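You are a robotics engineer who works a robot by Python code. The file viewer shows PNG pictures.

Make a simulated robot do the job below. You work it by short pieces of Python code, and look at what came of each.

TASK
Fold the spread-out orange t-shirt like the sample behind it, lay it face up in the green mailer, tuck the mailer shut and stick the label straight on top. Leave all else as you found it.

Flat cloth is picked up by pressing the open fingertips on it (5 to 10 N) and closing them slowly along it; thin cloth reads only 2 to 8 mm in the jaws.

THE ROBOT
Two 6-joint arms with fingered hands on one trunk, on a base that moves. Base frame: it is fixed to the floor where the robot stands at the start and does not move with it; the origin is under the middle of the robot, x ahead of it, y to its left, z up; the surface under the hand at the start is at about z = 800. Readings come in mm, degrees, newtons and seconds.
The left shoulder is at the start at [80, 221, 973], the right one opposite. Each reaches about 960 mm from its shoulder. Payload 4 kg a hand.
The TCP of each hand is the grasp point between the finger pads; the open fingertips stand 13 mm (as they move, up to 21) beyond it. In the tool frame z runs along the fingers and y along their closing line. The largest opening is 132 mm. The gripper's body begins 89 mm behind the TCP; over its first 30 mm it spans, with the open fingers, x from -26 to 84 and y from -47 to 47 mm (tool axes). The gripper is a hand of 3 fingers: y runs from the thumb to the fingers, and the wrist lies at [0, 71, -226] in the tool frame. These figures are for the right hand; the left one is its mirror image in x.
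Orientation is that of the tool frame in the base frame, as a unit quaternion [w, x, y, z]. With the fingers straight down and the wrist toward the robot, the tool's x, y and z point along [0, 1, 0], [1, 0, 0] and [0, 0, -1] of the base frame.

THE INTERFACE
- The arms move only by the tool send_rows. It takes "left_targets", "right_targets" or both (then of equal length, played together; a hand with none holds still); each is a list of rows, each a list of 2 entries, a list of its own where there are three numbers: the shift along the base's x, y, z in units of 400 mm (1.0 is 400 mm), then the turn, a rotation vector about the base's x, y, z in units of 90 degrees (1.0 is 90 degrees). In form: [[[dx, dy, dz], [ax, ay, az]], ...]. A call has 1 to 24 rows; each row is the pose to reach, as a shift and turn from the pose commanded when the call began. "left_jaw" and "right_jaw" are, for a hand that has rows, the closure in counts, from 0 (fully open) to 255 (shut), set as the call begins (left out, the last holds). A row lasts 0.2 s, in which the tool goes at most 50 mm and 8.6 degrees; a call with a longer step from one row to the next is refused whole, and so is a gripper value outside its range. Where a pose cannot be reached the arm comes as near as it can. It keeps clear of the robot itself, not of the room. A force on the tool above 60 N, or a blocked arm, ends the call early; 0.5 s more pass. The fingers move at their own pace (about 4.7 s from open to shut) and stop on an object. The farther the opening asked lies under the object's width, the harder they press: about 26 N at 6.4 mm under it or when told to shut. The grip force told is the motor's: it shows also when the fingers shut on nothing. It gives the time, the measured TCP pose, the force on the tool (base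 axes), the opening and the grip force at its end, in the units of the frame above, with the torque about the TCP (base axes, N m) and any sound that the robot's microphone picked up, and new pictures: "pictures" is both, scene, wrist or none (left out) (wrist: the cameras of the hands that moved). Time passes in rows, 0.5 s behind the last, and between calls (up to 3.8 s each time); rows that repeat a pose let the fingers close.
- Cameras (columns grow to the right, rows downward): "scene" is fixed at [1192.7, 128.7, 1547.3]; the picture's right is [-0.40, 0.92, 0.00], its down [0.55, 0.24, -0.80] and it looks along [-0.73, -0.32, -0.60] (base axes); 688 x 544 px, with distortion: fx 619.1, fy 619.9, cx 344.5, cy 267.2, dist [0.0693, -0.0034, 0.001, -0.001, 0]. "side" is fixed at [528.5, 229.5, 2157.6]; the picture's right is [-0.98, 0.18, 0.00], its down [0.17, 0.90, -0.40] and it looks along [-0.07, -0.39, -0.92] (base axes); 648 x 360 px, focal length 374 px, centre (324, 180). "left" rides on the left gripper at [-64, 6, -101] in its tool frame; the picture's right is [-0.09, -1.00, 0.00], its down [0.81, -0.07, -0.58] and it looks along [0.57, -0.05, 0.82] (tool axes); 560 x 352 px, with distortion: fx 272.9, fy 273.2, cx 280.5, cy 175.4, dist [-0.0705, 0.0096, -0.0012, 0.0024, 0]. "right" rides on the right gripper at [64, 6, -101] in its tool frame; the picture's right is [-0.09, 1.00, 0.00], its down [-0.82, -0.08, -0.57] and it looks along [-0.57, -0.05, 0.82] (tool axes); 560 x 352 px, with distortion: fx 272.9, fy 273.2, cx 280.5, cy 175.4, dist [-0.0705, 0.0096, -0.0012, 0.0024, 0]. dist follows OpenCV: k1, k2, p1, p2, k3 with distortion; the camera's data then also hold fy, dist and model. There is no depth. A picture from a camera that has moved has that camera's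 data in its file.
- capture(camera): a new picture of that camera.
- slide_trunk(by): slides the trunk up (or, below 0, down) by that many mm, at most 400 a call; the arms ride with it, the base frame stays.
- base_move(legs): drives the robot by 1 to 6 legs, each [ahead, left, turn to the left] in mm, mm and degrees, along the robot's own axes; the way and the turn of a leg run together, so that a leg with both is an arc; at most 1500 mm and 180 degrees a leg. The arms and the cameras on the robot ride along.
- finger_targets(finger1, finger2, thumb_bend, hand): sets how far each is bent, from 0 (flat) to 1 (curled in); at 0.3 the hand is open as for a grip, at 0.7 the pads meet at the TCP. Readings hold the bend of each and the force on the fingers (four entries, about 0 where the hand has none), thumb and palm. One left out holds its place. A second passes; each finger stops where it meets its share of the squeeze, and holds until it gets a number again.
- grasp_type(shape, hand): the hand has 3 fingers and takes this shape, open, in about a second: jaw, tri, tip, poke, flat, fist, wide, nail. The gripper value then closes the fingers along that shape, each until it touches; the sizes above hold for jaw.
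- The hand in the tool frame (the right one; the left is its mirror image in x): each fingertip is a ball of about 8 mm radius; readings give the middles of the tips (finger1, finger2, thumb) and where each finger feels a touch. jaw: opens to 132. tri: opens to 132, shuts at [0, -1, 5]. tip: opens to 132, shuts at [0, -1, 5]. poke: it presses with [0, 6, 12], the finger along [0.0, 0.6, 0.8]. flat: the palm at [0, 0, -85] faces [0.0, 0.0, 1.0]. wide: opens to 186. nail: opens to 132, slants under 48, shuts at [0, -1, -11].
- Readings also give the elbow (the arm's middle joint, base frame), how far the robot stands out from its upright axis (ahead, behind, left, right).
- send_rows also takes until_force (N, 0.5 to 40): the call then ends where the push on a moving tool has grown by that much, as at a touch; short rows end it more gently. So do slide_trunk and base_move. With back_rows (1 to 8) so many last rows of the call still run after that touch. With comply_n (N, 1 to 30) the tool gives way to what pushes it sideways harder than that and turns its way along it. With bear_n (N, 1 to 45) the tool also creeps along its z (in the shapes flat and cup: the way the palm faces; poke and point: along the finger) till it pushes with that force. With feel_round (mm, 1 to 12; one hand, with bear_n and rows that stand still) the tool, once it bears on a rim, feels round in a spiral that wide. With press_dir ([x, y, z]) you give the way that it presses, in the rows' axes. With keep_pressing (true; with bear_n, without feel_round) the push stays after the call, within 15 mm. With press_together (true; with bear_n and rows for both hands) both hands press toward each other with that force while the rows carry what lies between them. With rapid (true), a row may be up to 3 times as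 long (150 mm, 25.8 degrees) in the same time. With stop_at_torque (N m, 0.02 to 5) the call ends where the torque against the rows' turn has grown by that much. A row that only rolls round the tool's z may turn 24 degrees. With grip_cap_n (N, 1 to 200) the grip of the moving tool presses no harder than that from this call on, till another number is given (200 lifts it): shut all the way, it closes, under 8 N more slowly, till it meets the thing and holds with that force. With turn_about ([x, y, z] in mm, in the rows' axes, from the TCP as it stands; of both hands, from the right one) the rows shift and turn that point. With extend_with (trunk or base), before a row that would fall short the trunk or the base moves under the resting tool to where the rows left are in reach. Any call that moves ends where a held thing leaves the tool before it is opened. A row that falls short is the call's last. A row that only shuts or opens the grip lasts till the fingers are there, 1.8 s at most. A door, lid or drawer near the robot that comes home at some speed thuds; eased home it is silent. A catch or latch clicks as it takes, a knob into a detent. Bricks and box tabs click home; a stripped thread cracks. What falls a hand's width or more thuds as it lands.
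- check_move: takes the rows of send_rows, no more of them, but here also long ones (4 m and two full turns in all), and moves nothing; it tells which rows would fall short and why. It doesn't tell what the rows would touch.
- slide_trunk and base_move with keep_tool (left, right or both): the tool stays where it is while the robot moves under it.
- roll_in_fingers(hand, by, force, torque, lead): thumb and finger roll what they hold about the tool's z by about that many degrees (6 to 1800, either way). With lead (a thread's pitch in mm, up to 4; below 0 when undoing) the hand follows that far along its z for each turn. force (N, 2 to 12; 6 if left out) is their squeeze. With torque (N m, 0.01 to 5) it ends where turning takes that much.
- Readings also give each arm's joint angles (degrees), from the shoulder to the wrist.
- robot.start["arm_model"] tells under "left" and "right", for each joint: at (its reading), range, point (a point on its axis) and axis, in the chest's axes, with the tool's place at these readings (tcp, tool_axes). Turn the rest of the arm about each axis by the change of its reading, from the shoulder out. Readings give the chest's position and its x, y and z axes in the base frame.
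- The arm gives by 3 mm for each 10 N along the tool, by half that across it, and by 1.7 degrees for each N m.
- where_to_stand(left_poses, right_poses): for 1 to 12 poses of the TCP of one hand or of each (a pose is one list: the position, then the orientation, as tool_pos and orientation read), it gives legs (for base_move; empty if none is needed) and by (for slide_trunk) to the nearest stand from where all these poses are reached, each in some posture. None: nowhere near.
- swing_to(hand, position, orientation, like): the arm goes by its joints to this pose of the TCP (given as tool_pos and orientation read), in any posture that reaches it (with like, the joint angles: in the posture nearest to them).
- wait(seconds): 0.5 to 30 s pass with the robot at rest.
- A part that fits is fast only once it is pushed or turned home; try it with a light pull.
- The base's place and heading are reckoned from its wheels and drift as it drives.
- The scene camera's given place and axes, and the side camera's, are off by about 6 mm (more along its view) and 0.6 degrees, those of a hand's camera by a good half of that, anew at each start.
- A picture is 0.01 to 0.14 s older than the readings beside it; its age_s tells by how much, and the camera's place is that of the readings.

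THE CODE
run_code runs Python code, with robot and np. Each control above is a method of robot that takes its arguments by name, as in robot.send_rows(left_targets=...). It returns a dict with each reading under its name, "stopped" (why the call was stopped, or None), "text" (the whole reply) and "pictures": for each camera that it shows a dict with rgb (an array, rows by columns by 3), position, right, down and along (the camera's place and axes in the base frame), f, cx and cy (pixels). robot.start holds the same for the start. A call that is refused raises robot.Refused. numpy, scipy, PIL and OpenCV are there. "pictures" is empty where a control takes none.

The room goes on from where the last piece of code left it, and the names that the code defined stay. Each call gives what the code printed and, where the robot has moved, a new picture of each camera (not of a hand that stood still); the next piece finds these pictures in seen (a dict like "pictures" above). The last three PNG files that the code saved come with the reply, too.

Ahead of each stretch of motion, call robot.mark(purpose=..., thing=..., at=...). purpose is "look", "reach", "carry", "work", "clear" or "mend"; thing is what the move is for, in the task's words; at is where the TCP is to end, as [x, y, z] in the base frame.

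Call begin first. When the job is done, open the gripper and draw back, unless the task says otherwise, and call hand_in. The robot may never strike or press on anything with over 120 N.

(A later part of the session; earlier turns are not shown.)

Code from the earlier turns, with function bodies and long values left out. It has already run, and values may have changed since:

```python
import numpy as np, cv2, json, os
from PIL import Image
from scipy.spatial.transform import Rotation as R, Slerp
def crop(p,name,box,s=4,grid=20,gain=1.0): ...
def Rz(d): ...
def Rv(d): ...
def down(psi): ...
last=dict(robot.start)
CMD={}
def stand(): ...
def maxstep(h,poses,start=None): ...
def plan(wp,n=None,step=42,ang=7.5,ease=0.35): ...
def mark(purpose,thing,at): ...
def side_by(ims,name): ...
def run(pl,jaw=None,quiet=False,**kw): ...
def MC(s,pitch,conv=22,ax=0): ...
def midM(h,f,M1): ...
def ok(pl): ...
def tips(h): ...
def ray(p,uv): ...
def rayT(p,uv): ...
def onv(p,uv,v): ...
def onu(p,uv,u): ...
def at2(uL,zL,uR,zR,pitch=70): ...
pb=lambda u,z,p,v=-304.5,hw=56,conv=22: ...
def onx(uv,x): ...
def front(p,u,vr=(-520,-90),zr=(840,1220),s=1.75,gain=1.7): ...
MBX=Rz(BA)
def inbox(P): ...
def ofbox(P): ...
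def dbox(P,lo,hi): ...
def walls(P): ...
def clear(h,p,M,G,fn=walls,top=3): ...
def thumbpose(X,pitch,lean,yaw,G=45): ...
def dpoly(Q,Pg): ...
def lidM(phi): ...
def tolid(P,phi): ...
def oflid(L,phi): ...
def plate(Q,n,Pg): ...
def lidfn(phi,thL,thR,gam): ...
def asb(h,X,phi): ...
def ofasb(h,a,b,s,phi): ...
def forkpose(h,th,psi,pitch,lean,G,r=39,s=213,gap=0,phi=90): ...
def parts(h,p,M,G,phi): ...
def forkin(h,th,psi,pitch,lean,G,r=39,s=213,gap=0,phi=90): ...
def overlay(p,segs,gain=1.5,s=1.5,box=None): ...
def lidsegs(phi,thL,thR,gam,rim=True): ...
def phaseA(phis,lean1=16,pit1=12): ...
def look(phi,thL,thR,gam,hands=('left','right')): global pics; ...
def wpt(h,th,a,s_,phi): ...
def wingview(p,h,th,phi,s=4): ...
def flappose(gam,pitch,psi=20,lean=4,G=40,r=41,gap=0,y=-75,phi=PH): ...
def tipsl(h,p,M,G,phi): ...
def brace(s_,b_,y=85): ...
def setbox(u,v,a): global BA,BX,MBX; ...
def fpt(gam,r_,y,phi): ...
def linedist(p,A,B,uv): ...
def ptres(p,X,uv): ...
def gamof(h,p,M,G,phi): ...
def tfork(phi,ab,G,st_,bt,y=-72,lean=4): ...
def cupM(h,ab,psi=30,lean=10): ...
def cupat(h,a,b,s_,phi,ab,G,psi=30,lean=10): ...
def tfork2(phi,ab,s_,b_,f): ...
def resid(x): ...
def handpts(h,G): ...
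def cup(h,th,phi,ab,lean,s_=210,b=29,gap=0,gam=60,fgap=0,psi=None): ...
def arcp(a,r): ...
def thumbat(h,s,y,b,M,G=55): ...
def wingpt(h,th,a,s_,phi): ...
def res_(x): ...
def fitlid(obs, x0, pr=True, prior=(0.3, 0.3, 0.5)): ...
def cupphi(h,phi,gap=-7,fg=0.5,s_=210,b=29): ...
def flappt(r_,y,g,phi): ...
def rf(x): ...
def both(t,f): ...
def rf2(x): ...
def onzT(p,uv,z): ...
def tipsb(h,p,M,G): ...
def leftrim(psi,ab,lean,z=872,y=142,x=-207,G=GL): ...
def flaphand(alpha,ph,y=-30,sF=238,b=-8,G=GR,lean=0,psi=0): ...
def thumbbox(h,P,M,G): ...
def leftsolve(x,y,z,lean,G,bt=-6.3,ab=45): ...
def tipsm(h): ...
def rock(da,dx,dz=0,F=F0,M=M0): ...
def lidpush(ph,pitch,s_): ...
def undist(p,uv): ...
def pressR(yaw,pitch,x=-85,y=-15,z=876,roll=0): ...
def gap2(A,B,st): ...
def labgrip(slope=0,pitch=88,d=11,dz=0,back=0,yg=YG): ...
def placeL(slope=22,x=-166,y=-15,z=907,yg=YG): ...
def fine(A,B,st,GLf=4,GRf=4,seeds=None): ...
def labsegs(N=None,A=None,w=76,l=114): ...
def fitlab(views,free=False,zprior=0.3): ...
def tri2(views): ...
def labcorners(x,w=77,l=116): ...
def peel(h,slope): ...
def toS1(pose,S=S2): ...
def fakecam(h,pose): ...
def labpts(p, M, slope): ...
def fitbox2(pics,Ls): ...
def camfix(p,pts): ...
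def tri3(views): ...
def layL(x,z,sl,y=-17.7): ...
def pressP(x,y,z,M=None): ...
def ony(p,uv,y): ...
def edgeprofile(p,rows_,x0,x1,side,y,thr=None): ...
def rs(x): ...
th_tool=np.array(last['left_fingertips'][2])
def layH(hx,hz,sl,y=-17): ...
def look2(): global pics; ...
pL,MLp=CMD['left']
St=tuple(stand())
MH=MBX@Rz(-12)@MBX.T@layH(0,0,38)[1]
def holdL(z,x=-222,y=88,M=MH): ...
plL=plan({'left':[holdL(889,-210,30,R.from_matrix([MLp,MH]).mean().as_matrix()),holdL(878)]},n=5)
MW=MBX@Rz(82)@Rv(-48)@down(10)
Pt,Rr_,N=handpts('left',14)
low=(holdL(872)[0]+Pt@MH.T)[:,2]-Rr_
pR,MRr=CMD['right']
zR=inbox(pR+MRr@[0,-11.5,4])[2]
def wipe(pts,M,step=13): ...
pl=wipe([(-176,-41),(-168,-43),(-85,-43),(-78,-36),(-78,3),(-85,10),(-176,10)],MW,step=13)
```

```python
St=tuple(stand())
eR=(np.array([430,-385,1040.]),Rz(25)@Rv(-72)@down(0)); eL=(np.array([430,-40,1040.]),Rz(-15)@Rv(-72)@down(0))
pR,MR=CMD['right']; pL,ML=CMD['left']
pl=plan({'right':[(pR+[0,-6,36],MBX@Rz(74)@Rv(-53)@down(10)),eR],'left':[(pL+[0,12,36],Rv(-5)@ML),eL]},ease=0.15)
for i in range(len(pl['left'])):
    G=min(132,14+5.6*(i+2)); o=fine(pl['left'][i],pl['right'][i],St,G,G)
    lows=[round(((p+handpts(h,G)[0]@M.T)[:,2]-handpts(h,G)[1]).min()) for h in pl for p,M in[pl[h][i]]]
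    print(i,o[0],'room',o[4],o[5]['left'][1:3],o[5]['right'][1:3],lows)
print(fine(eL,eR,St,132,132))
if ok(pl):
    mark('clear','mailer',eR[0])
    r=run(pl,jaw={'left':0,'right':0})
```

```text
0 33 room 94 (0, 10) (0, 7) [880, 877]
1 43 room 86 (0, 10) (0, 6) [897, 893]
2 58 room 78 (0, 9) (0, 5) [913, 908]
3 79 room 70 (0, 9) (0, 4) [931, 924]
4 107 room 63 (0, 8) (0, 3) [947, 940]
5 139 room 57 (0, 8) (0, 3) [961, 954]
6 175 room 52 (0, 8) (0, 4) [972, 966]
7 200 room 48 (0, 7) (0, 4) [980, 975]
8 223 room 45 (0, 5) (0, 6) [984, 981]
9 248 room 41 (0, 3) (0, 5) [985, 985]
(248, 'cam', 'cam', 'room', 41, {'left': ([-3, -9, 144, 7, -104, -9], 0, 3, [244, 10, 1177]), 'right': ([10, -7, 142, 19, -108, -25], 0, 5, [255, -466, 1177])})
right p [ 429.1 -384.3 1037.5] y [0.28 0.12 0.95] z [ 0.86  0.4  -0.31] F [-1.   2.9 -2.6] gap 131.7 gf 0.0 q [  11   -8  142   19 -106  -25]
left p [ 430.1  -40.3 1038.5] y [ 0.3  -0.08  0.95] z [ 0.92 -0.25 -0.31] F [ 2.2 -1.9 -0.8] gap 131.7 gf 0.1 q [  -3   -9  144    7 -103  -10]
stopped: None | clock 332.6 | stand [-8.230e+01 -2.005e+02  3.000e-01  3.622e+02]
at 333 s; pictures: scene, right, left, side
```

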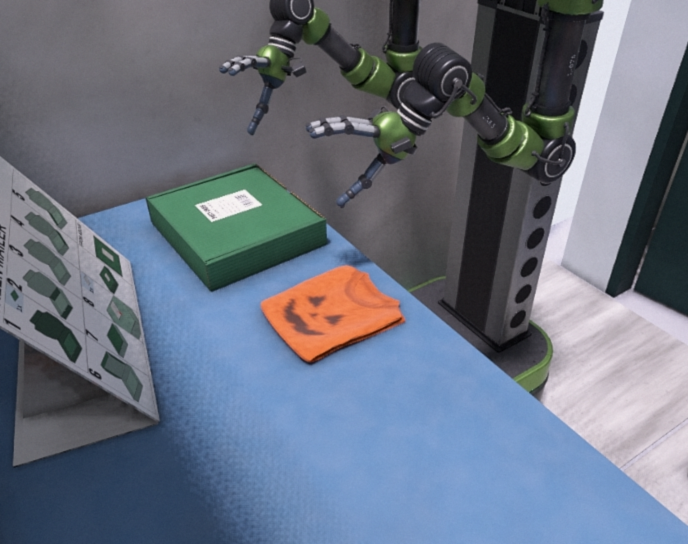

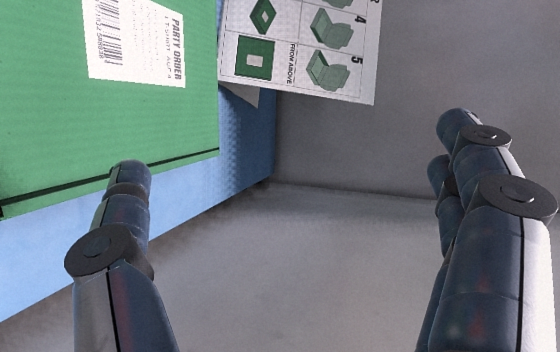

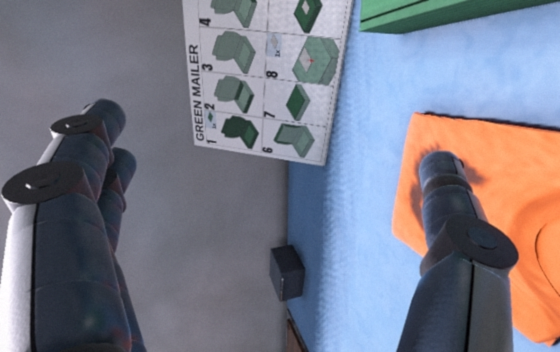

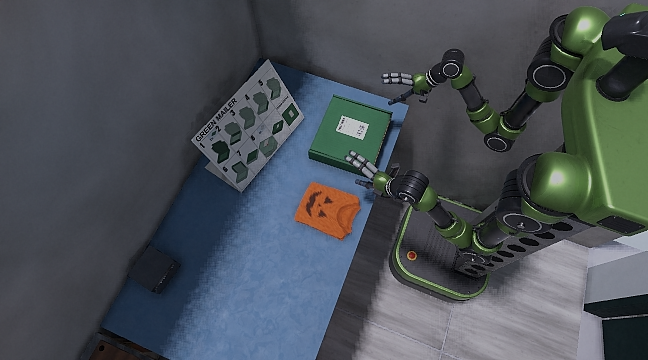

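```python
pics={k:robot.capture(camera=k)['pictures'][k] for k in('side','scene','left','right')}
crop(pics['scene'],'a.png',(135,150,340,300),s=8,grid=20,gain=1.2)
crop(pics['right'],'b.png',(0,0,260,240),s=5,grid=20,gain=1.0)
s0=robot.start['pictures']
print(list(s0.keys()))
side_by([Image.fromarray(s0['scene']['rgb']),Image.fromarray(pics['scene']['rgb'])],'c.png')
```

```text
['scene', 'right', 'left', 'side']
at 333 s; pictures: a.png, b.png, c.png
```

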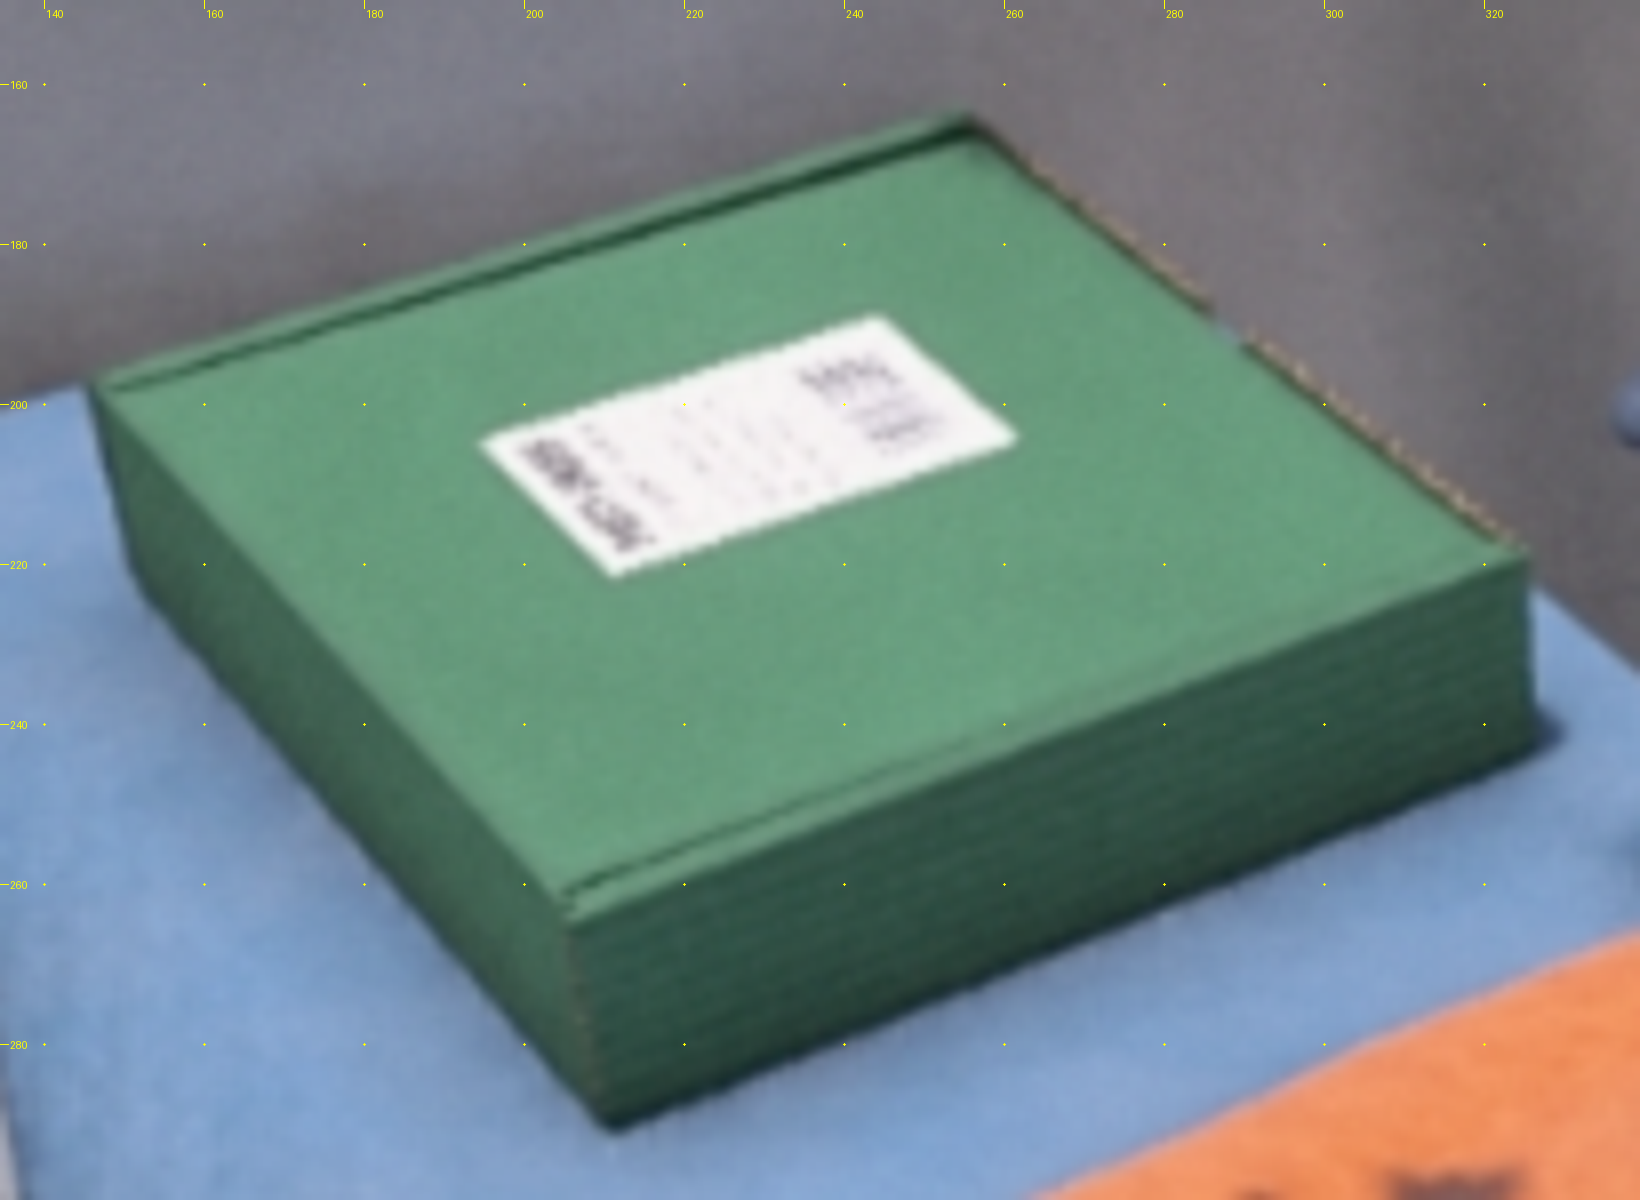

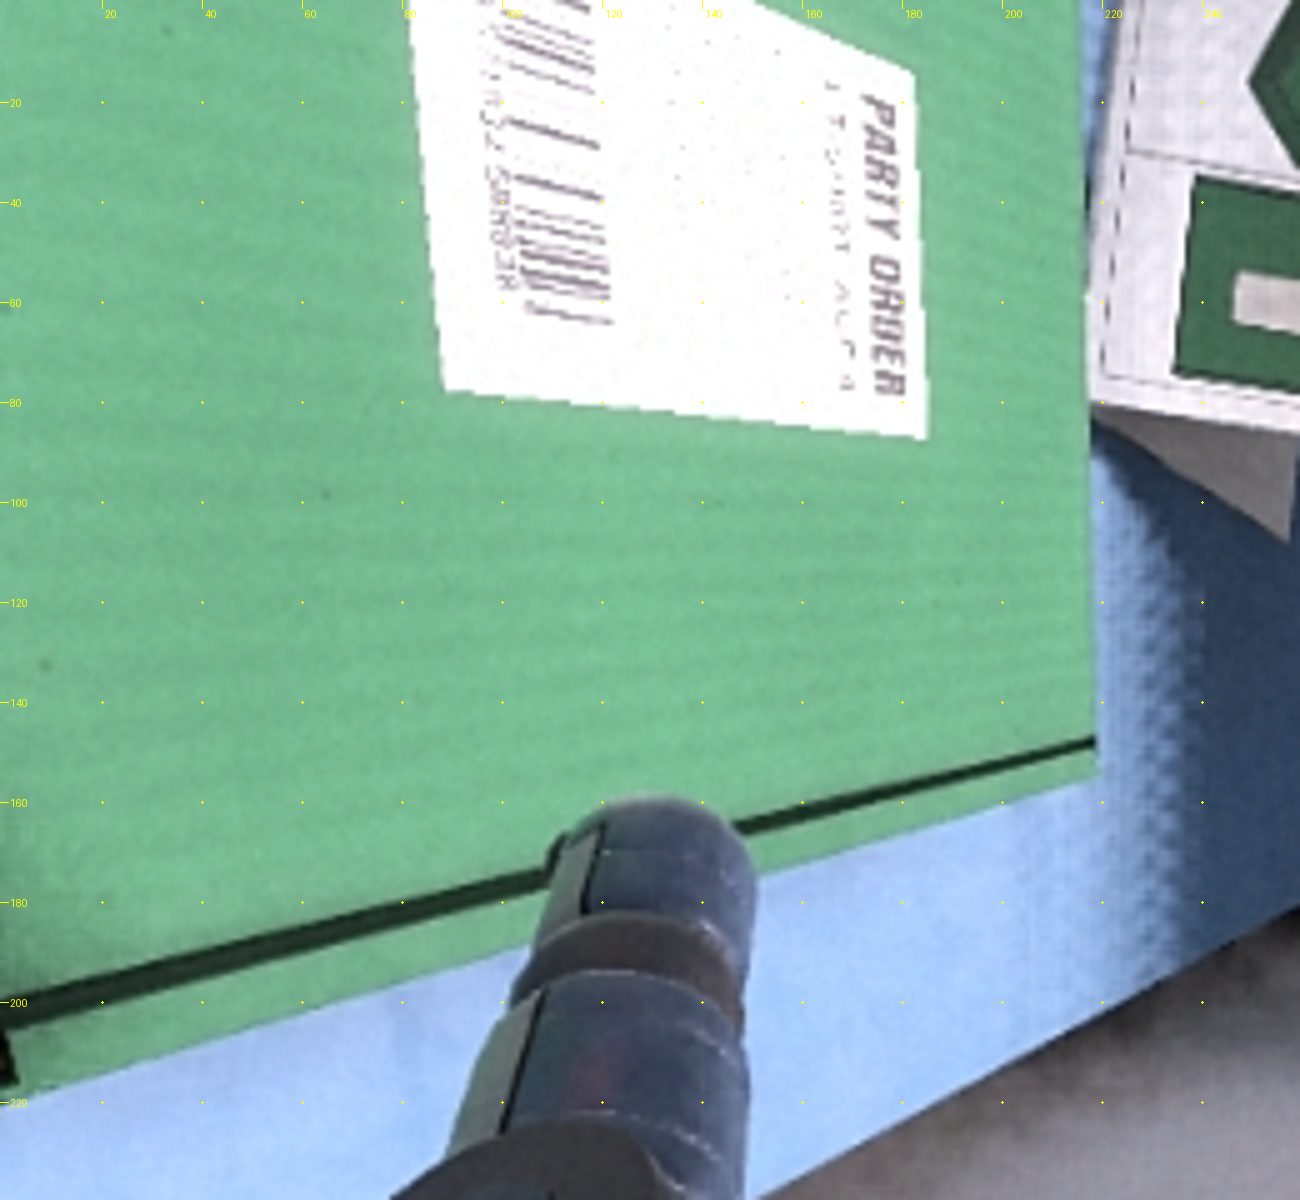

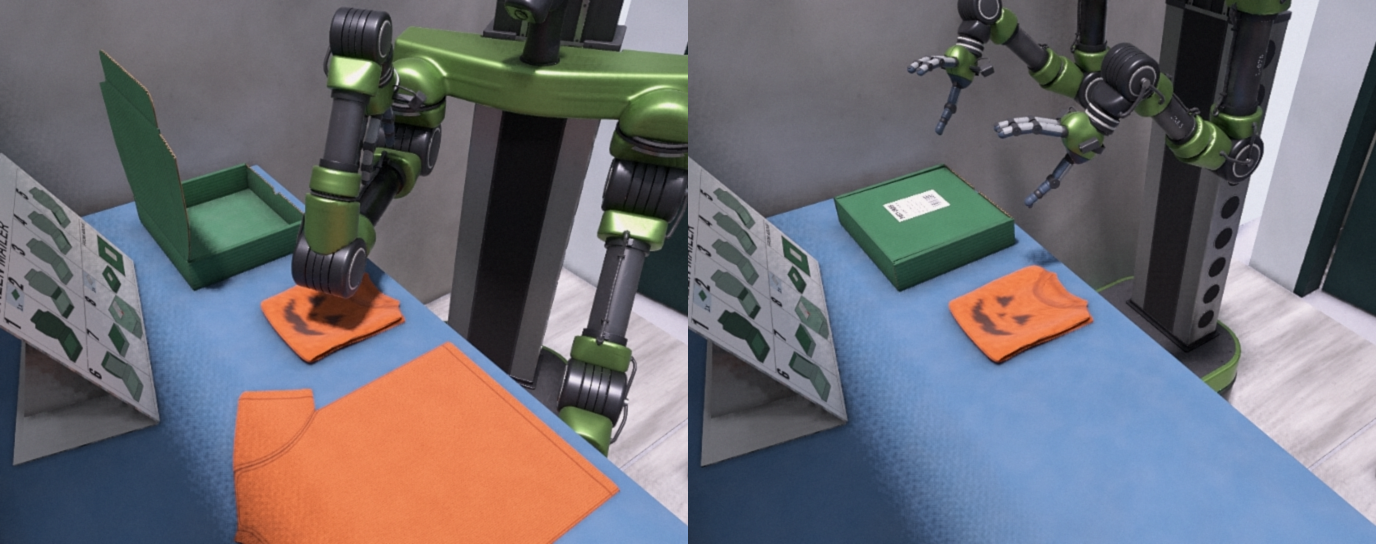

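```python
px=lambda a,b:(135+a/8-.5,150+b/8-.5)
box=np.float32([undist(pics['scene'],[px(*c)])[0] for c in((85,381),(570,925),(1530,556),(968,110))])
H=cv2.getPerspectiveTransform(box,np.float32([(1.5,-145),(1.5,145),(-258,145),(-258,-145)]))
lab=cv2.perspectiveTransform(undist(pics['scene'],[px(*c) for c in((478,443),(612,579),(1021,437),(879,313))])[None].astype(np.float32),H)[0]
print('label corners',lab.round(1).tolist(),'centre',lab.mean(0).round(1))
d1=(lab[0]-lab[3])+(lab[1]-lab[2]); print('label angle (scene) %.1f'%np.degrees(np.arctan2(d1[1],d1[0])))
g=lambda uv,z=866: onzT(pics['right'],uv,z)
a=lambda A,B: np.degrees(np.arctan2(*(A-B)[1::-1]))
print('right cam: label side %.1f  box side %.1f'%(a(g((184.8,87.3)),g((88.3,77.3))),a(g((219,154.5),868),g((0,220.5),868))))
s0c=s0['scene']
for nm,o,n in(('BL',(195.3,288.5),px(612,1135)),('FL',(314,243.5),px(1535,752))):
    A_,B_=onzT(pics['scene'],o,801),onzT(pics['scene'],n,801); print(nm,(B_-A_).round(1),np.linalg.norm(B_-A_).round(1),B_.round())
df=np.abs(cv2.GaussianBlur(s0['side']['rgb'],(3,3),0).astype(int)-cv2.GaussianBlur(pics['side']['rgb'],(3,3),0).astype(int)).max(2)
side_by([overlay(s0['side'],[],1.5,2.6,(90,40,420,330)),overlay(pics['side'],[],1.5,2.6,(90,40,420,330))],'a.png')
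print(last['left_finger forces'],last['right_finger forces'])
```

```text
label corners [[-68.0, -57.599998474121094], [-67.9000015258789, 20.700000762939453], [-182.5, 20.799999237060547], [-182.6999969482422, -57.0]] centre [-125.3  -18.3]
label angle (scene) -0.2
right cam: label side 2.7  box side 2.9
BL [-20.7  24.9   0. ] 32.4 [ 633. -154.  801.]
FL [-21.5  14.8  -0. ] 26.1 [ 366. -162.  801.]
[0.0, 0.1, 0.1, 0.1, 0.0, 0.0] [0.1, 0.0, 0.1, 0.1, 0.0, 0.1]
at 333 s; pictures: a.png
```

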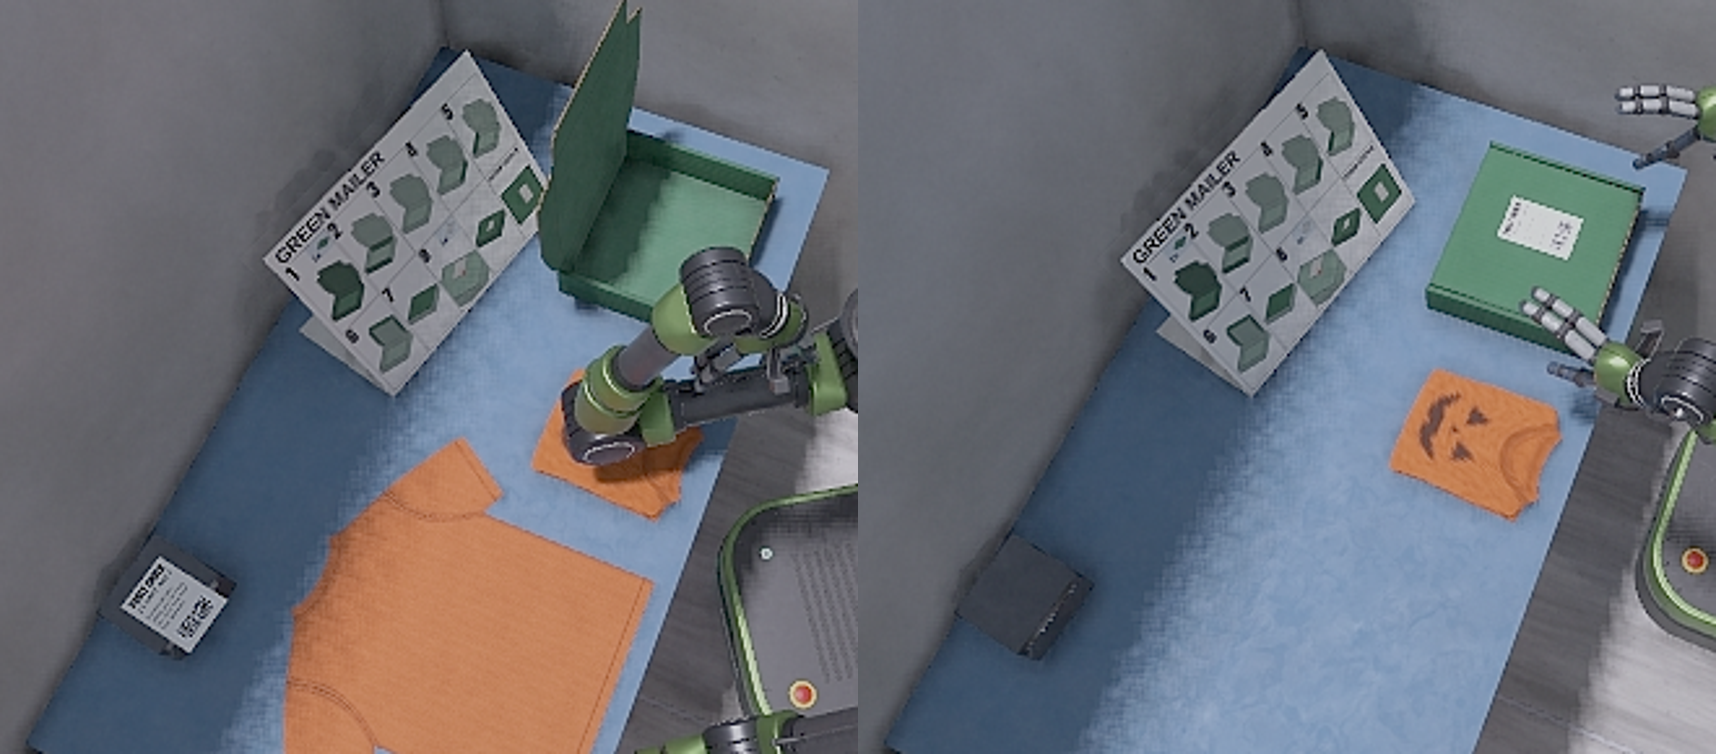

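Request:
hand_in()

```text
Handed in.
```

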